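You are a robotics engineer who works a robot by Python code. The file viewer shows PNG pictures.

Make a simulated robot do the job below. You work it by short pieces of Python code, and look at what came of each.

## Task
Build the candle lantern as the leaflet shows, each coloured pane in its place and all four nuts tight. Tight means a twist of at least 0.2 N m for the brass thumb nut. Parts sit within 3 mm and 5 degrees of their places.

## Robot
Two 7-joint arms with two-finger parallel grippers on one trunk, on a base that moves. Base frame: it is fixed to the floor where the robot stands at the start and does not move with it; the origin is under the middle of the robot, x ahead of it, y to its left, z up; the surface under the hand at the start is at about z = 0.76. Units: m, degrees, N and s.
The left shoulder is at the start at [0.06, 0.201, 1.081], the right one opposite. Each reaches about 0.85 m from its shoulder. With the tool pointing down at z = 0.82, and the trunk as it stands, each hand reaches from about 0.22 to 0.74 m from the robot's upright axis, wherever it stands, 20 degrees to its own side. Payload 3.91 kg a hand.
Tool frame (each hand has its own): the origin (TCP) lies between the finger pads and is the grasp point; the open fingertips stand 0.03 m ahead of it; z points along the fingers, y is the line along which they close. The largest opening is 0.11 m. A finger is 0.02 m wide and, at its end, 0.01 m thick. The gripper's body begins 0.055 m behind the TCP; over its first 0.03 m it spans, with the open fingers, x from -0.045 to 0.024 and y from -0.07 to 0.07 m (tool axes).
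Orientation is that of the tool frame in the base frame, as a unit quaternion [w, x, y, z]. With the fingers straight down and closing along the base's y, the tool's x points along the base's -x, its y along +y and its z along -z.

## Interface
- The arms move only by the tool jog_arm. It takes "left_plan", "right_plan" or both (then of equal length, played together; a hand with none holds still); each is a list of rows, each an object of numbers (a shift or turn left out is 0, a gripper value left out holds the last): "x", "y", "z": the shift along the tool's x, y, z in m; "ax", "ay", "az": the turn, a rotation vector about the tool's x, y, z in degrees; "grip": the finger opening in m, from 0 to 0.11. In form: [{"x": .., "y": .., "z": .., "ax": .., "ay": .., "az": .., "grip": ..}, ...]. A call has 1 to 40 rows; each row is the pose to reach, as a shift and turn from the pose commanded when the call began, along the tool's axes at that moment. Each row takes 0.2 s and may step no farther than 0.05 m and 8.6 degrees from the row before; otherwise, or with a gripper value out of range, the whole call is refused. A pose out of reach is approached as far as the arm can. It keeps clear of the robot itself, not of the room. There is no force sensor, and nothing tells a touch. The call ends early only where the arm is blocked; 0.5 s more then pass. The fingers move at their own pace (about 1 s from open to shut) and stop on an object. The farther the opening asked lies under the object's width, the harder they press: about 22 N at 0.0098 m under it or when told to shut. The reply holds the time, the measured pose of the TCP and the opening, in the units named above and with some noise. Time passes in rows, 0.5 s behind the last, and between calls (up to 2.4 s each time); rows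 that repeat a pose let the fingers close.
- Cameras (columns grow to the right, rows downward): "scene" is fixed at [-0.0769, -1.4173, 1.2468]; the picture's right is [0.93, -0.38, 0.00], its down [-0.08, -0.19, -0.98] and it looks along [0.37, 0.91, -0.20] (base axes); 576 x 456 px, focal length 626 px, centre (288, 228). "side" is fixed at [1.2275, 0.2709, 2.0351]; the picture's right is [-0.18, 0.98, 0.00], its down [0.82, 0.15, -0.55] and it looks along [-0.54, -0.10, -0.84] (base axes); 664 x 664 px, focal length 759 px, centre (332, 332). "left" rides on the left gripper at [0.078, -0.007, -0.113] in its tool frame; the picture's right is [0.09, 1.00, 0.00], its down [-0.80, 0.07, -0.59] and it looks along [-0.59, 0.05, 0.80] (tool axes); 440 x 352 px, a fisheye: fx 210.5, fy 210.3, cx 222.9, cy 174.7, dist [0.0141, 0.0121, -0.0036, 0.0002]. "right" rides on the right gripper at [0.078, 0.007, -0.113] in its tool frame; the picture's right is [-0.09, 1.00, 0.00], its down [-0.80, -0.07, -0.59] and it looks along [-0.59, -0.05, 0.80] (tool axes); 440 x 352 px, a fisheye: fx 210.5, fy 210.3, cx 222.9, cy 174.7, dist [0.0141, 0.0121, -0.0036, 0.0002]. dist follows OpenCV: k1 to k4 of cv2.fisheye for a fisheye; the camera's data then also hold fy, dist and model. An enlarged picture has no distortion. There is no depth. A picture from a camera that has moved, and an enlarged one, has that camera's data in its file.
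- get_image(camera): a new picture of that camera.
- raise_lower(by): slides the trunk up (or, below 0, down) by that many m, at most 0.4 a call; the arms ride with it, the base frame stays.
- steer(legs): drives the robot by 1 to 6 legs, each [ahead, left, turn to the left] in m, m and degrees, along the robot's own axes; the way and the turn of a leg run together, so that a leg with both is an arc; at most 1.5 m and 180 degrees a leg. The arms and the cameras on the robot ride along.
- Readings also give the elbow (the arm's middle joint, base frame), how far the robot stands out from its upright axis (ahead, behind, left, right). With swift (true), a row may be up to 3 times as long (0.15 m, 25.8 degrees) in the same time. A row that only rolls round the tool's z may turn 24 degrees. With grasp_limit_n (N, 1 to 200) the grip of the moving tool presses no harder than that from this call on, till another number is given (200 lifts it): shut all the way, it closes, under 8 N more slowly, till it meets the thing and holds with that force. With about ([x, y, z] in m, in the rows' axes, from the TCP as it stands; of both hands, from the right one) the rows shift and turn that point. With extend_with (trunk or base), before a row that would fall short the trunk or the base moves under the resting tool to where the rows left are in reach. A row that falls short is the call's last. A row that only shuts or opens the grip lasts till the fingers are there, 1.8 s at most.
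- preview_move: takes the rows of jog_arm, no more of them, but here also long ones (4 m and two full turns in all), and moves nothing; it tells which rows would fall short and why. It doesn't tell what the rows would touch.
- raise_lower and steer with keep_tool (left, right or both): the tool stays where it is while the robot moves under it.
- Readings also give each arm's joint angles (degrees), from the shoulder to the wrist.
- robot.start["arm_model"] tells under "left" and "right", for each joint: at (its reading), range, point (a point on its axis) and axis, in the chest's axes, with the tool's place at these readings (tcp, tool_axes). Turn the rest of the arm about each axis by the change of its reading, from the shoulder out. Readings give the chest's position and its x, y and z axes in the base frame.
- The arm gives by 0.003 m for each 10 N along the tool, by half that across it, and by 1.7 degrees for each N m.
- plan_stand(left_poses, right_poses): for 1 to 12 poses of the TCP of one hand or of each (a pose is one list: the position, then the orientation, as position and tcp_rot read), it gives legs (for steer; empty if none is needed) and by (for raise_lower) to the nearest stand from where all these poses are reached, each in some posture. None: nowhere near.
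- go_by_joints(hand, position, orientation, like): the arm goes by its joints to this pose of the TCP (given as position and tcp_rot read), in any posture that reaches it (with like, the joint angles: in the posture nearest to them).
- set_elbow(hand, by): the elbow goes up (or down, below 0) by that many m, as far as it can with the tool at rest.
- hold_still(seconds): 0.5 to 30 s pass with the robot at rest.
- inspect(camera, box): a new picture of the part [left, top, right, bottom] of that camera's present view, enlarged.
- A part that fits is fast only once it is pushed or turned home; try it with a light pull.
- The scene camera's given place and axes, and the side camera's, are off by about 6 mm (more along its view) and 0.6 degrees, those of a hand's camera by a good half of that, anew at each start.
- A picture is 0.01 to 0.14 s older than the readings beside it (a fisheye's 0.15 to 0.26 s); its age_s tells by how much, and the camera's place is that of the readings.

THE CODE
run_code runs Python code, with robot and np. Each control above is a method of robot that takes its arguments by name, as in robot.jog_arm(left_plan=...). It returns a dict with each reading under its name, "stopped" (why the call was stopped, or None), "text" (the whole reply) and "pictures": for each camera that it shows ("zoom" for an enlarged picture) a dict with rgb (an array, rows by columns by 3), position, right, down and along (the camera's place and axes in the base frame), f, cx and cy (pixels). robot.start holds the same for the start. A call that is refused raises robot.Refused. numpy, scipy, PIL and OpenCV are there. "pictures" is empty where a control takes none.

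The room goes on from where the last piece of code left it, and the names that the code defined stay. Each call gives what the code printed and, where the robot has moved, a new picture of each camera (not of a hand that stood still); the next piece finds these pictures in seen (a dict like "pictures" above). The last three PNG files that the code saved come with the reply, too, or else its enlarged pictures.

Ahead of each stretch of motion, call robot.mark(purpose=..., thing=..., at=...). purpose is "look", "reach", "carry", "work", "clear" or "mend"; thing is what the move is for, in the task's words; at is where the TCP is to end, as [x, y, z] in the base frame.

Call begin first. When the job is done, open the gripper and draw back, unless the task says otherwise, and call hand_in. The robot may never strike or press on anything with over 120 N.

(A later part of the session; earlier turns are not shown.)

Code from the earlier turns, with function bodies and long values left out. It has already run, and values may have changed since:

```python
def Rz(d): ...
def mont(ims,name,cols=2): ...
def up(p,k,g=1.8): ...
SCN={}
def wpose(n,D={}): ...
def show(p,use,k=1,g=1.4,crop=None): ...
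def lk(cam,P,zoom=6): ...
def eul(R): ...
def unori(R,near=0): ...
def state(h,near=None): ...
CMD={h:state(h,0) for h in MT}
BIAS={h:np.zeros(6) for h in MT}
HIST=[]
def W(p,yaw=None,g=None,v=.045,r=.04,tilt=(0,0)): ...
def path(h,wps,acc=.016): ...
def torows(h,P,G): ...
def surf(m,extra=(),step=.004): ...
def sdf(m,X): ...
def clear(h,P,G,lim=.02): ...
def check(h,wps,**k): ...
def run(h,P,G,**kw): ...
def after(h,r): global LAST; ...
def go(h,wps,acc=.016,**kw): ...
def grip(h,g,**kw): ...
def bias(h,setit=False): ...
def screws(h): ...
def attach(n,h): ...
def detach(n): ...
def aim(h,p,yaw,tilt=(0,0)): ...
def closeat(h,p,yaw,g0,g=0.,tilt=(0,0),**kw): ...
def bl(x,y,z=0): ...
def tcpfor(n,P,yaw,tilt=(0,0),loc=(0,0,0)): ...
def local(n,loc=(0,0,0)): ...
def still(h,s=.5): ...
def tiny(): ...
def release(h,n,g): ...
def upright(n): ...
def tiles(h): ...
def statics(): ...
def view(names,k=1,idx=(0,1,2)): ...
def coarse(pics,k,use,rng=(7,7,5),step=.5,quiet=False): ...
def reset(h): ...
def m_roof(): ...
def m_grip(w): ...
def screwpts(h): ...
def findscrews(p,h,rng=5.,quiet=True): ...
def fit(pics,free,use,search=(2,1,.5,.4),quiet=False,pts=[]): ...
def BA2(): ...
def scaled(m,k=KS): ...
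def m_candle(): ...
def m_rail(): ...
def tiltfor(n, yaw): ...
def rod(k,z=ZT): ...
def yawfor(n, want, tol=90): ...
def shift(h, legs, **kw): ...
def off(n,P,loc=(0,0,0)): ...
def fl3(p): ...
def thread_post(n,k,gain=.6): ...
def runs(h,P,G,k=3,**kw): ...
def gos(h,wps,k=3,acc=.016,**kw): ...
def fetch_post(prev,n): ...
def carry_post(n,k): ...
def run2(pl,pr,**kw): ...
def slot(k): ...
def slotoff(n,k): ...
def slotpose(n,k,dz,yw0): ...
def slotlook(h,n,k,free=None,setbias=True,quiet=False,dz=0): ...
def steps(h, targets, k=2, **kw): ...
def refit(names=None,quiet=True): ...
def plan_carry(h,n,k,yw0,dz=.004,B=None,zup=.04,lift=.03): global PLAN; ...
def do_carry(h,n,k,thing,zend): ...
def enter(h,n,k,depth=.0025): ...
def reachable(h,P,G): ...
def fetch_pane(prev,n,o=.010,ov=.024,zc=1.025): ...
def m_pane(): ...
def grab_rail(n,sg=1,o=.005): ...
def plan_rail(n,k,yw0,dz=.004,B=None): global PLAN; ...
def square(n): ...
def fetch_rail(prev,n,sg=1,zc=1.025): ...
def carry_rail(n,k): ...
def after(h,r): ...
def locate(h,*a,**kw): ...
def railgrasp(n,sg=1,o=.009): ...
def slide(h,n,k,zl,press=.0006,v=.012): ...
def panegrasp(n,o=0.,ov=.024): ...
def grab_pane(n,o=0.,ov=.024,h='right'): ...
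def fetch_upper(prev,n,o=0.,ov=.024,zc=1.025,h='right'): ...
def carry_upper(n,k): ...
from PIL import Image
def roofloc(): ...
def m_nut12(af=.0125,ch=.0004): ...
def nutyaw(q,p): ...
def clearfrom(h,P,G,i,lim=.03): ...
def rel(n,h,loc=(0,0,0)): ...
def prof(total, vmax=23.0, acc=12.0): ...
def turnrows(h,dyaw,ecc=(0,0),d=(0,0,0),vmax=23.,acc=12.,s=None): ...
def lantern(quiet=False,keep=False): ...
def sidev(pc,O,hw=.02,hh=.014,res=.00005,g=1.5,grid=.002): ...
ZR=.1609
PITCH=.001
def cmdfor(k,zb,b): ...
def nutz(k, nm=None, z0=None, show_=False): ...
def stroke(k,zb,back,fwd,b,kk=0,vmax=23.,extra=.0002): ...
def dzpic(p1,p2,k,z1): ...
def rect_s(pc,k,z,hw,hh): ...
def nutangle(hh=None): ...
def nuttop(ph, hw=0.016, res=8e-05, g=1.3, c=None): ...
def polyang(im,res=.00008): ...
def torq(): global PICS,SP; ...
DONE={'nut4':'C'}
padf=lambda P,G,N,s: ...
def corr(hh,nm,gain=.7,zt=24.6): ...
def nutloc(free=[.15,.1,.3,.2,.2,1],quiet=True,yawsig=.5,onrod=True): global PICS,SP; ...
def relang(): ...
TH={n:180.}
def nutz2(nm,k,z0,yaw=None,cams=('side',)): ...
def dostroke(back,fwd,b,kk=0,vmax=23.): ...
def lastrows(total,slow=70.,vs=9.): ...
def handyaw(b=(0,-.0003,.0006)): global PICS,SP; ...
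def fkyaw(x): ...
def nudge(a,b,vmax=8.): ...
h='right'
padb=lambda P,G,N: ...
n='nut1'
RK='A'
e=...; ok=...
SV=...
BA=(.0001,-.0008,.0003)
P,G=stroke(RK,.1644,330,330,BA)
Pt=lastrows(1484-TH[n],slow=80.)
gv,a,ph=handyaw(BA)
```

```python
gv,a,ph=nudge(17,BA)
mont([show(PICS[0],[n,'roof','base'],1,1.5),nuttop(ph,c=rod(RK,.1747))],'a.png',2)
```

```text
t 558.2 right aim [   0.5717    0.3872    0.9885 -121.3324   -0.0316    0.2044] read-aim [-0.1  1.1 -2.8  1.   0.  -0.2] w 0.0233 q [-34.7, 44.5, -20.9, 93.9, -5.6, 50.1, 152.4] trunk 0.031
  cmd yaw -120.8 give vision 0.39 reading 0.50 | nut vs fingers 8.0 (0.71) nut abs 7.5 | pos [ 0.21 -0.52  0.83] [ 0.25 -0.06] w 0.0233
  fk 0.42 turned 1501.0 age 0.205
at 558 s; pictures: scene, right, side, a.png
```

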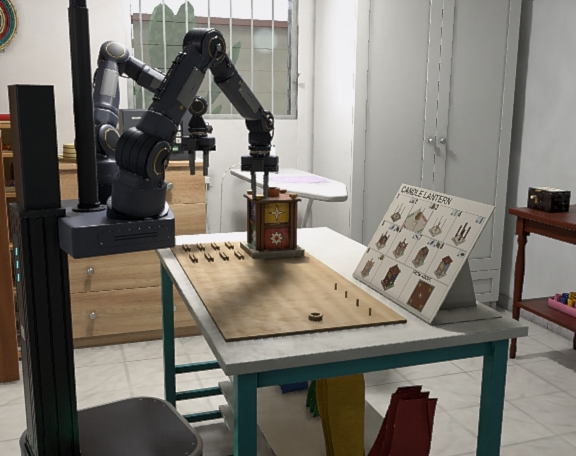

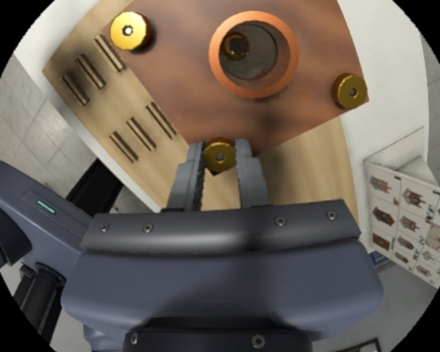

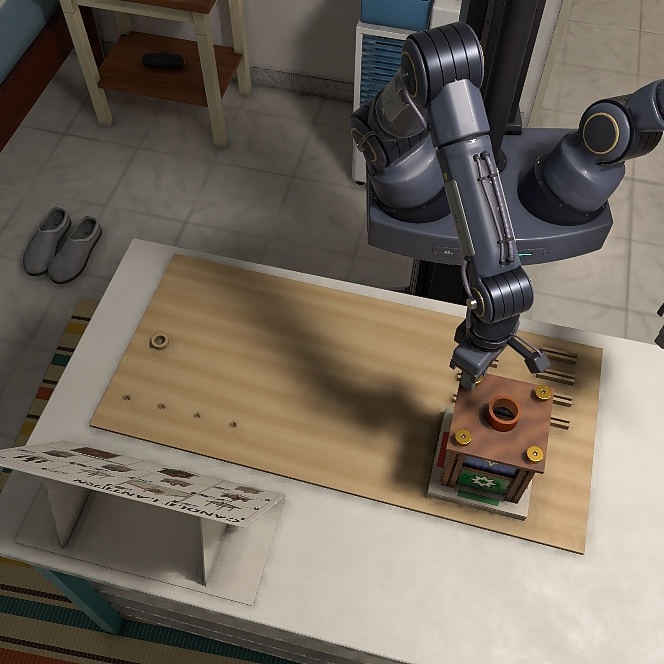

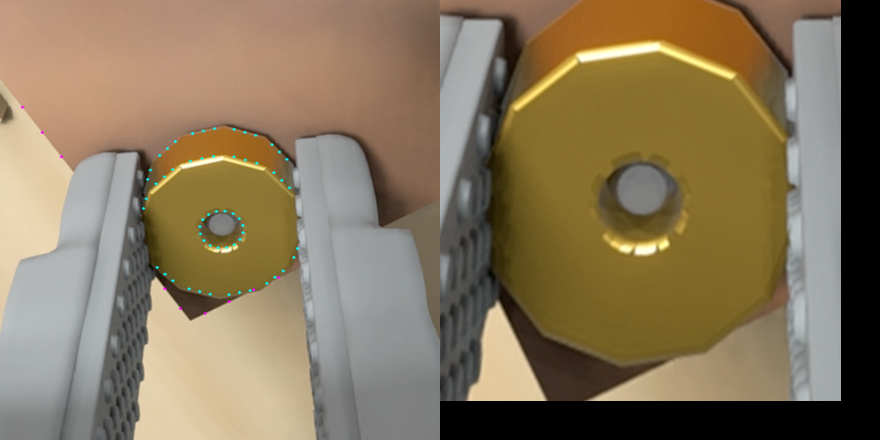

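```python
SCN[n].update(t=rod(RK,.1609),R=Rz(7.5),parent=None); DONE[n]=RK
robot.mark(purpose='clear',thing='brass thumb nut',at=[.44,.16,1.04])
grip(h,.04); print('spring-back reading',round(HIST[-2]['rd'][3]-HIST[-1]['rd'][3],2),'fk',fkyaw(HIST[-2]),fkyaw(HIST[-1]))
s0=CMD[h]+BIAS[h]
P,G=path(h,[W(s0[:3]+[0,0,.04],s0[3],v=.02,r=.012),W([.44,.16,1.04],-70,g=.06,v=.04,r=0)])
print(clearfrom(h,P,G,1)); assert reachable(h,P,G)
run(h,P,G)
l=lantern(quiet=True,keep=False)
for q,k in DONE.items():
    y=eul(wpose(q)[1])[2]; SCN[q].update(t=rod(k,.1609),parent=None)
    ps=[lk('side',rod(k,ZR+.008),6),lk('scene',rod(k,ZR+.008),6)]
    fit(ps,{q:[.5,.5,1,0,0,3]},[q],search=(1,.6,.4),quiet=True); print(q,k,local(q),'flats were',round(y%30,1),'now',round(nutyaw(q,ps[0])%30,1))
refit()
a=lk('side',bl(0,0,.09),4); b=lk('scene',bl(0,0,.09),5); Image.fromarray(up(a,1.4,1.3)).save('a.png'); Image.fromarray(up(b,1.8,1.5)).save('b.png')
```

```text
t 559.0 right aim [   0.5717    0.3872    0.9885 -121.3324   -0.0316    0.2044] read-aim [ 0.2  1.5 -3.1  0.4  0.1 -0.1] w 0.0403 q [-34.8, 44.6, -21.1, 93.8, -5.5, 50.2, 152.9] trunk 0.031
spring-back reading 0.57 fk 0.42 -0.19
hand-base:29.4@0 hand-nut1:22.7@0
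t 562.6 right aim [  0.44   0.16   1.04 -70.     0.     0.  ] read-aim [ 0.5  1.9 -2.4  0.4  0.1 -0.2] w 0.0603 q [-19.3, 1.8, -23.8, 128.2, -25.0, 51.0, 90.7] trunk 0.031
  moved {'base': (array([-0.19,  0.22,  0.  ]), array([-0.04,  0.07,  0.2 ])), 'roof': (array([-0.13,  0.19, -0.1 ]), array([-0.02,  0.02,  0.12]))}
nut4 C (array([ 54.77, -54.69, 160.94]), array([ 0.  ,  0.  , 33.76])) flats were 29.2 now 29.0
nut3 B (array([-55.49,  55.06, 161.06]), array([ 0.  ,  0.  , 23.11])) flats were 18.4 now 18.0
nut2 D (array([ 54.86,  55.18, 160.88]), array([ 0.  ,  0.  , 18.98])) flats were 14.2 now 13.0
nut1 A (array([-55.15, -54.98, 161.  ]), array([ 0.  ,  0.  , 11.74])) flats were 7.5 now 7.0
  post1 [-54.7 -55.  153. ]; post2 [ 55.1 -54.  152.9]; post3 [-54.8  54.6 153. ]; post4 [ 54.9  55.4 152.8]; G2 [55.  0.  0.]; R2 [  0.4 -54.4   0.5]; R1 [ 1.3 55.5  0.8]; G1 [-54.4  -0.6   0.4]; rail3 [54.9 -0.  69.9]; rail4 [ 0.6 55.4 69.8]; rail2 [  0.  -54.5  70.1]; rail1 [-54.7  -0.4  69.9]; B2 [54.5  0.8 82.2]; Y2 [-0.6 55.6 81.4]; B1 [-54.2   0.1  82.4]; Y1 [  0.5 -54.4  82.4]; roof [ -0.   -0.7 152.8]
at 563 s; pictures: scene, right, side, a.png, b.png
```

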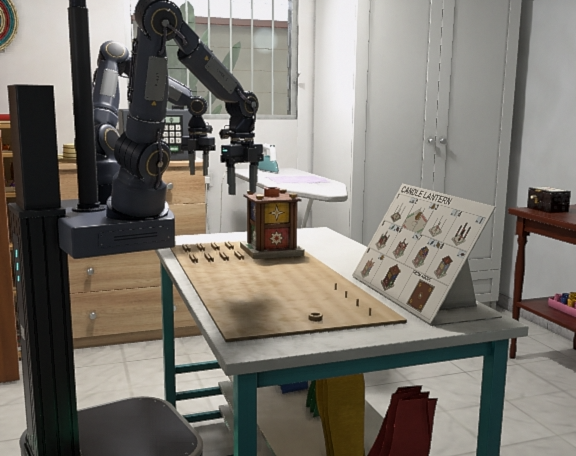

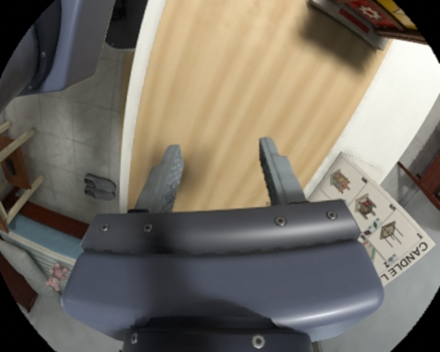

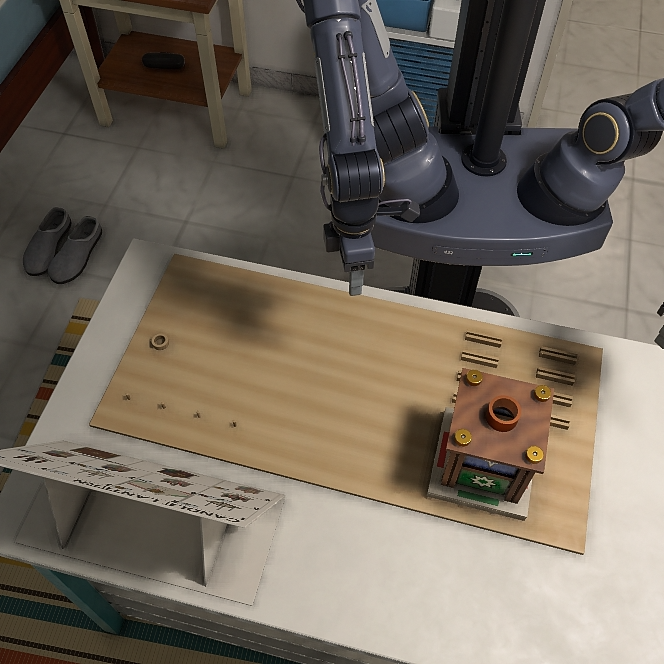

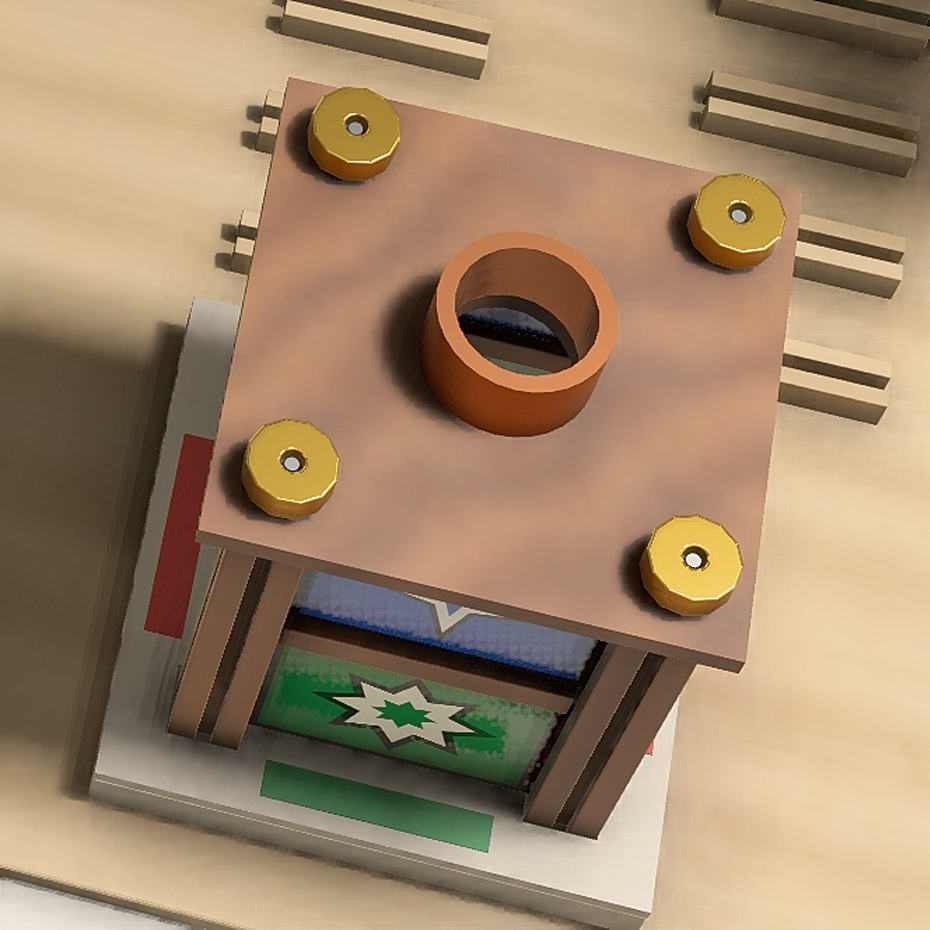

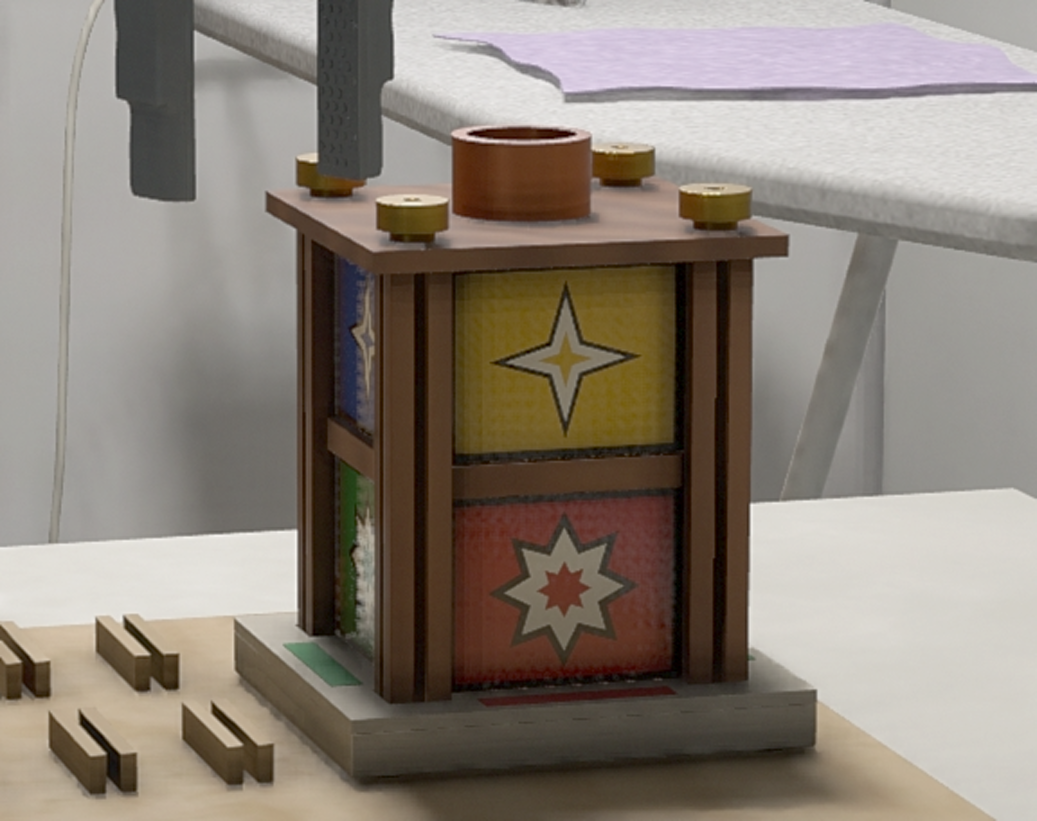

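Request:
hand_in()

```text
Handed in.
```

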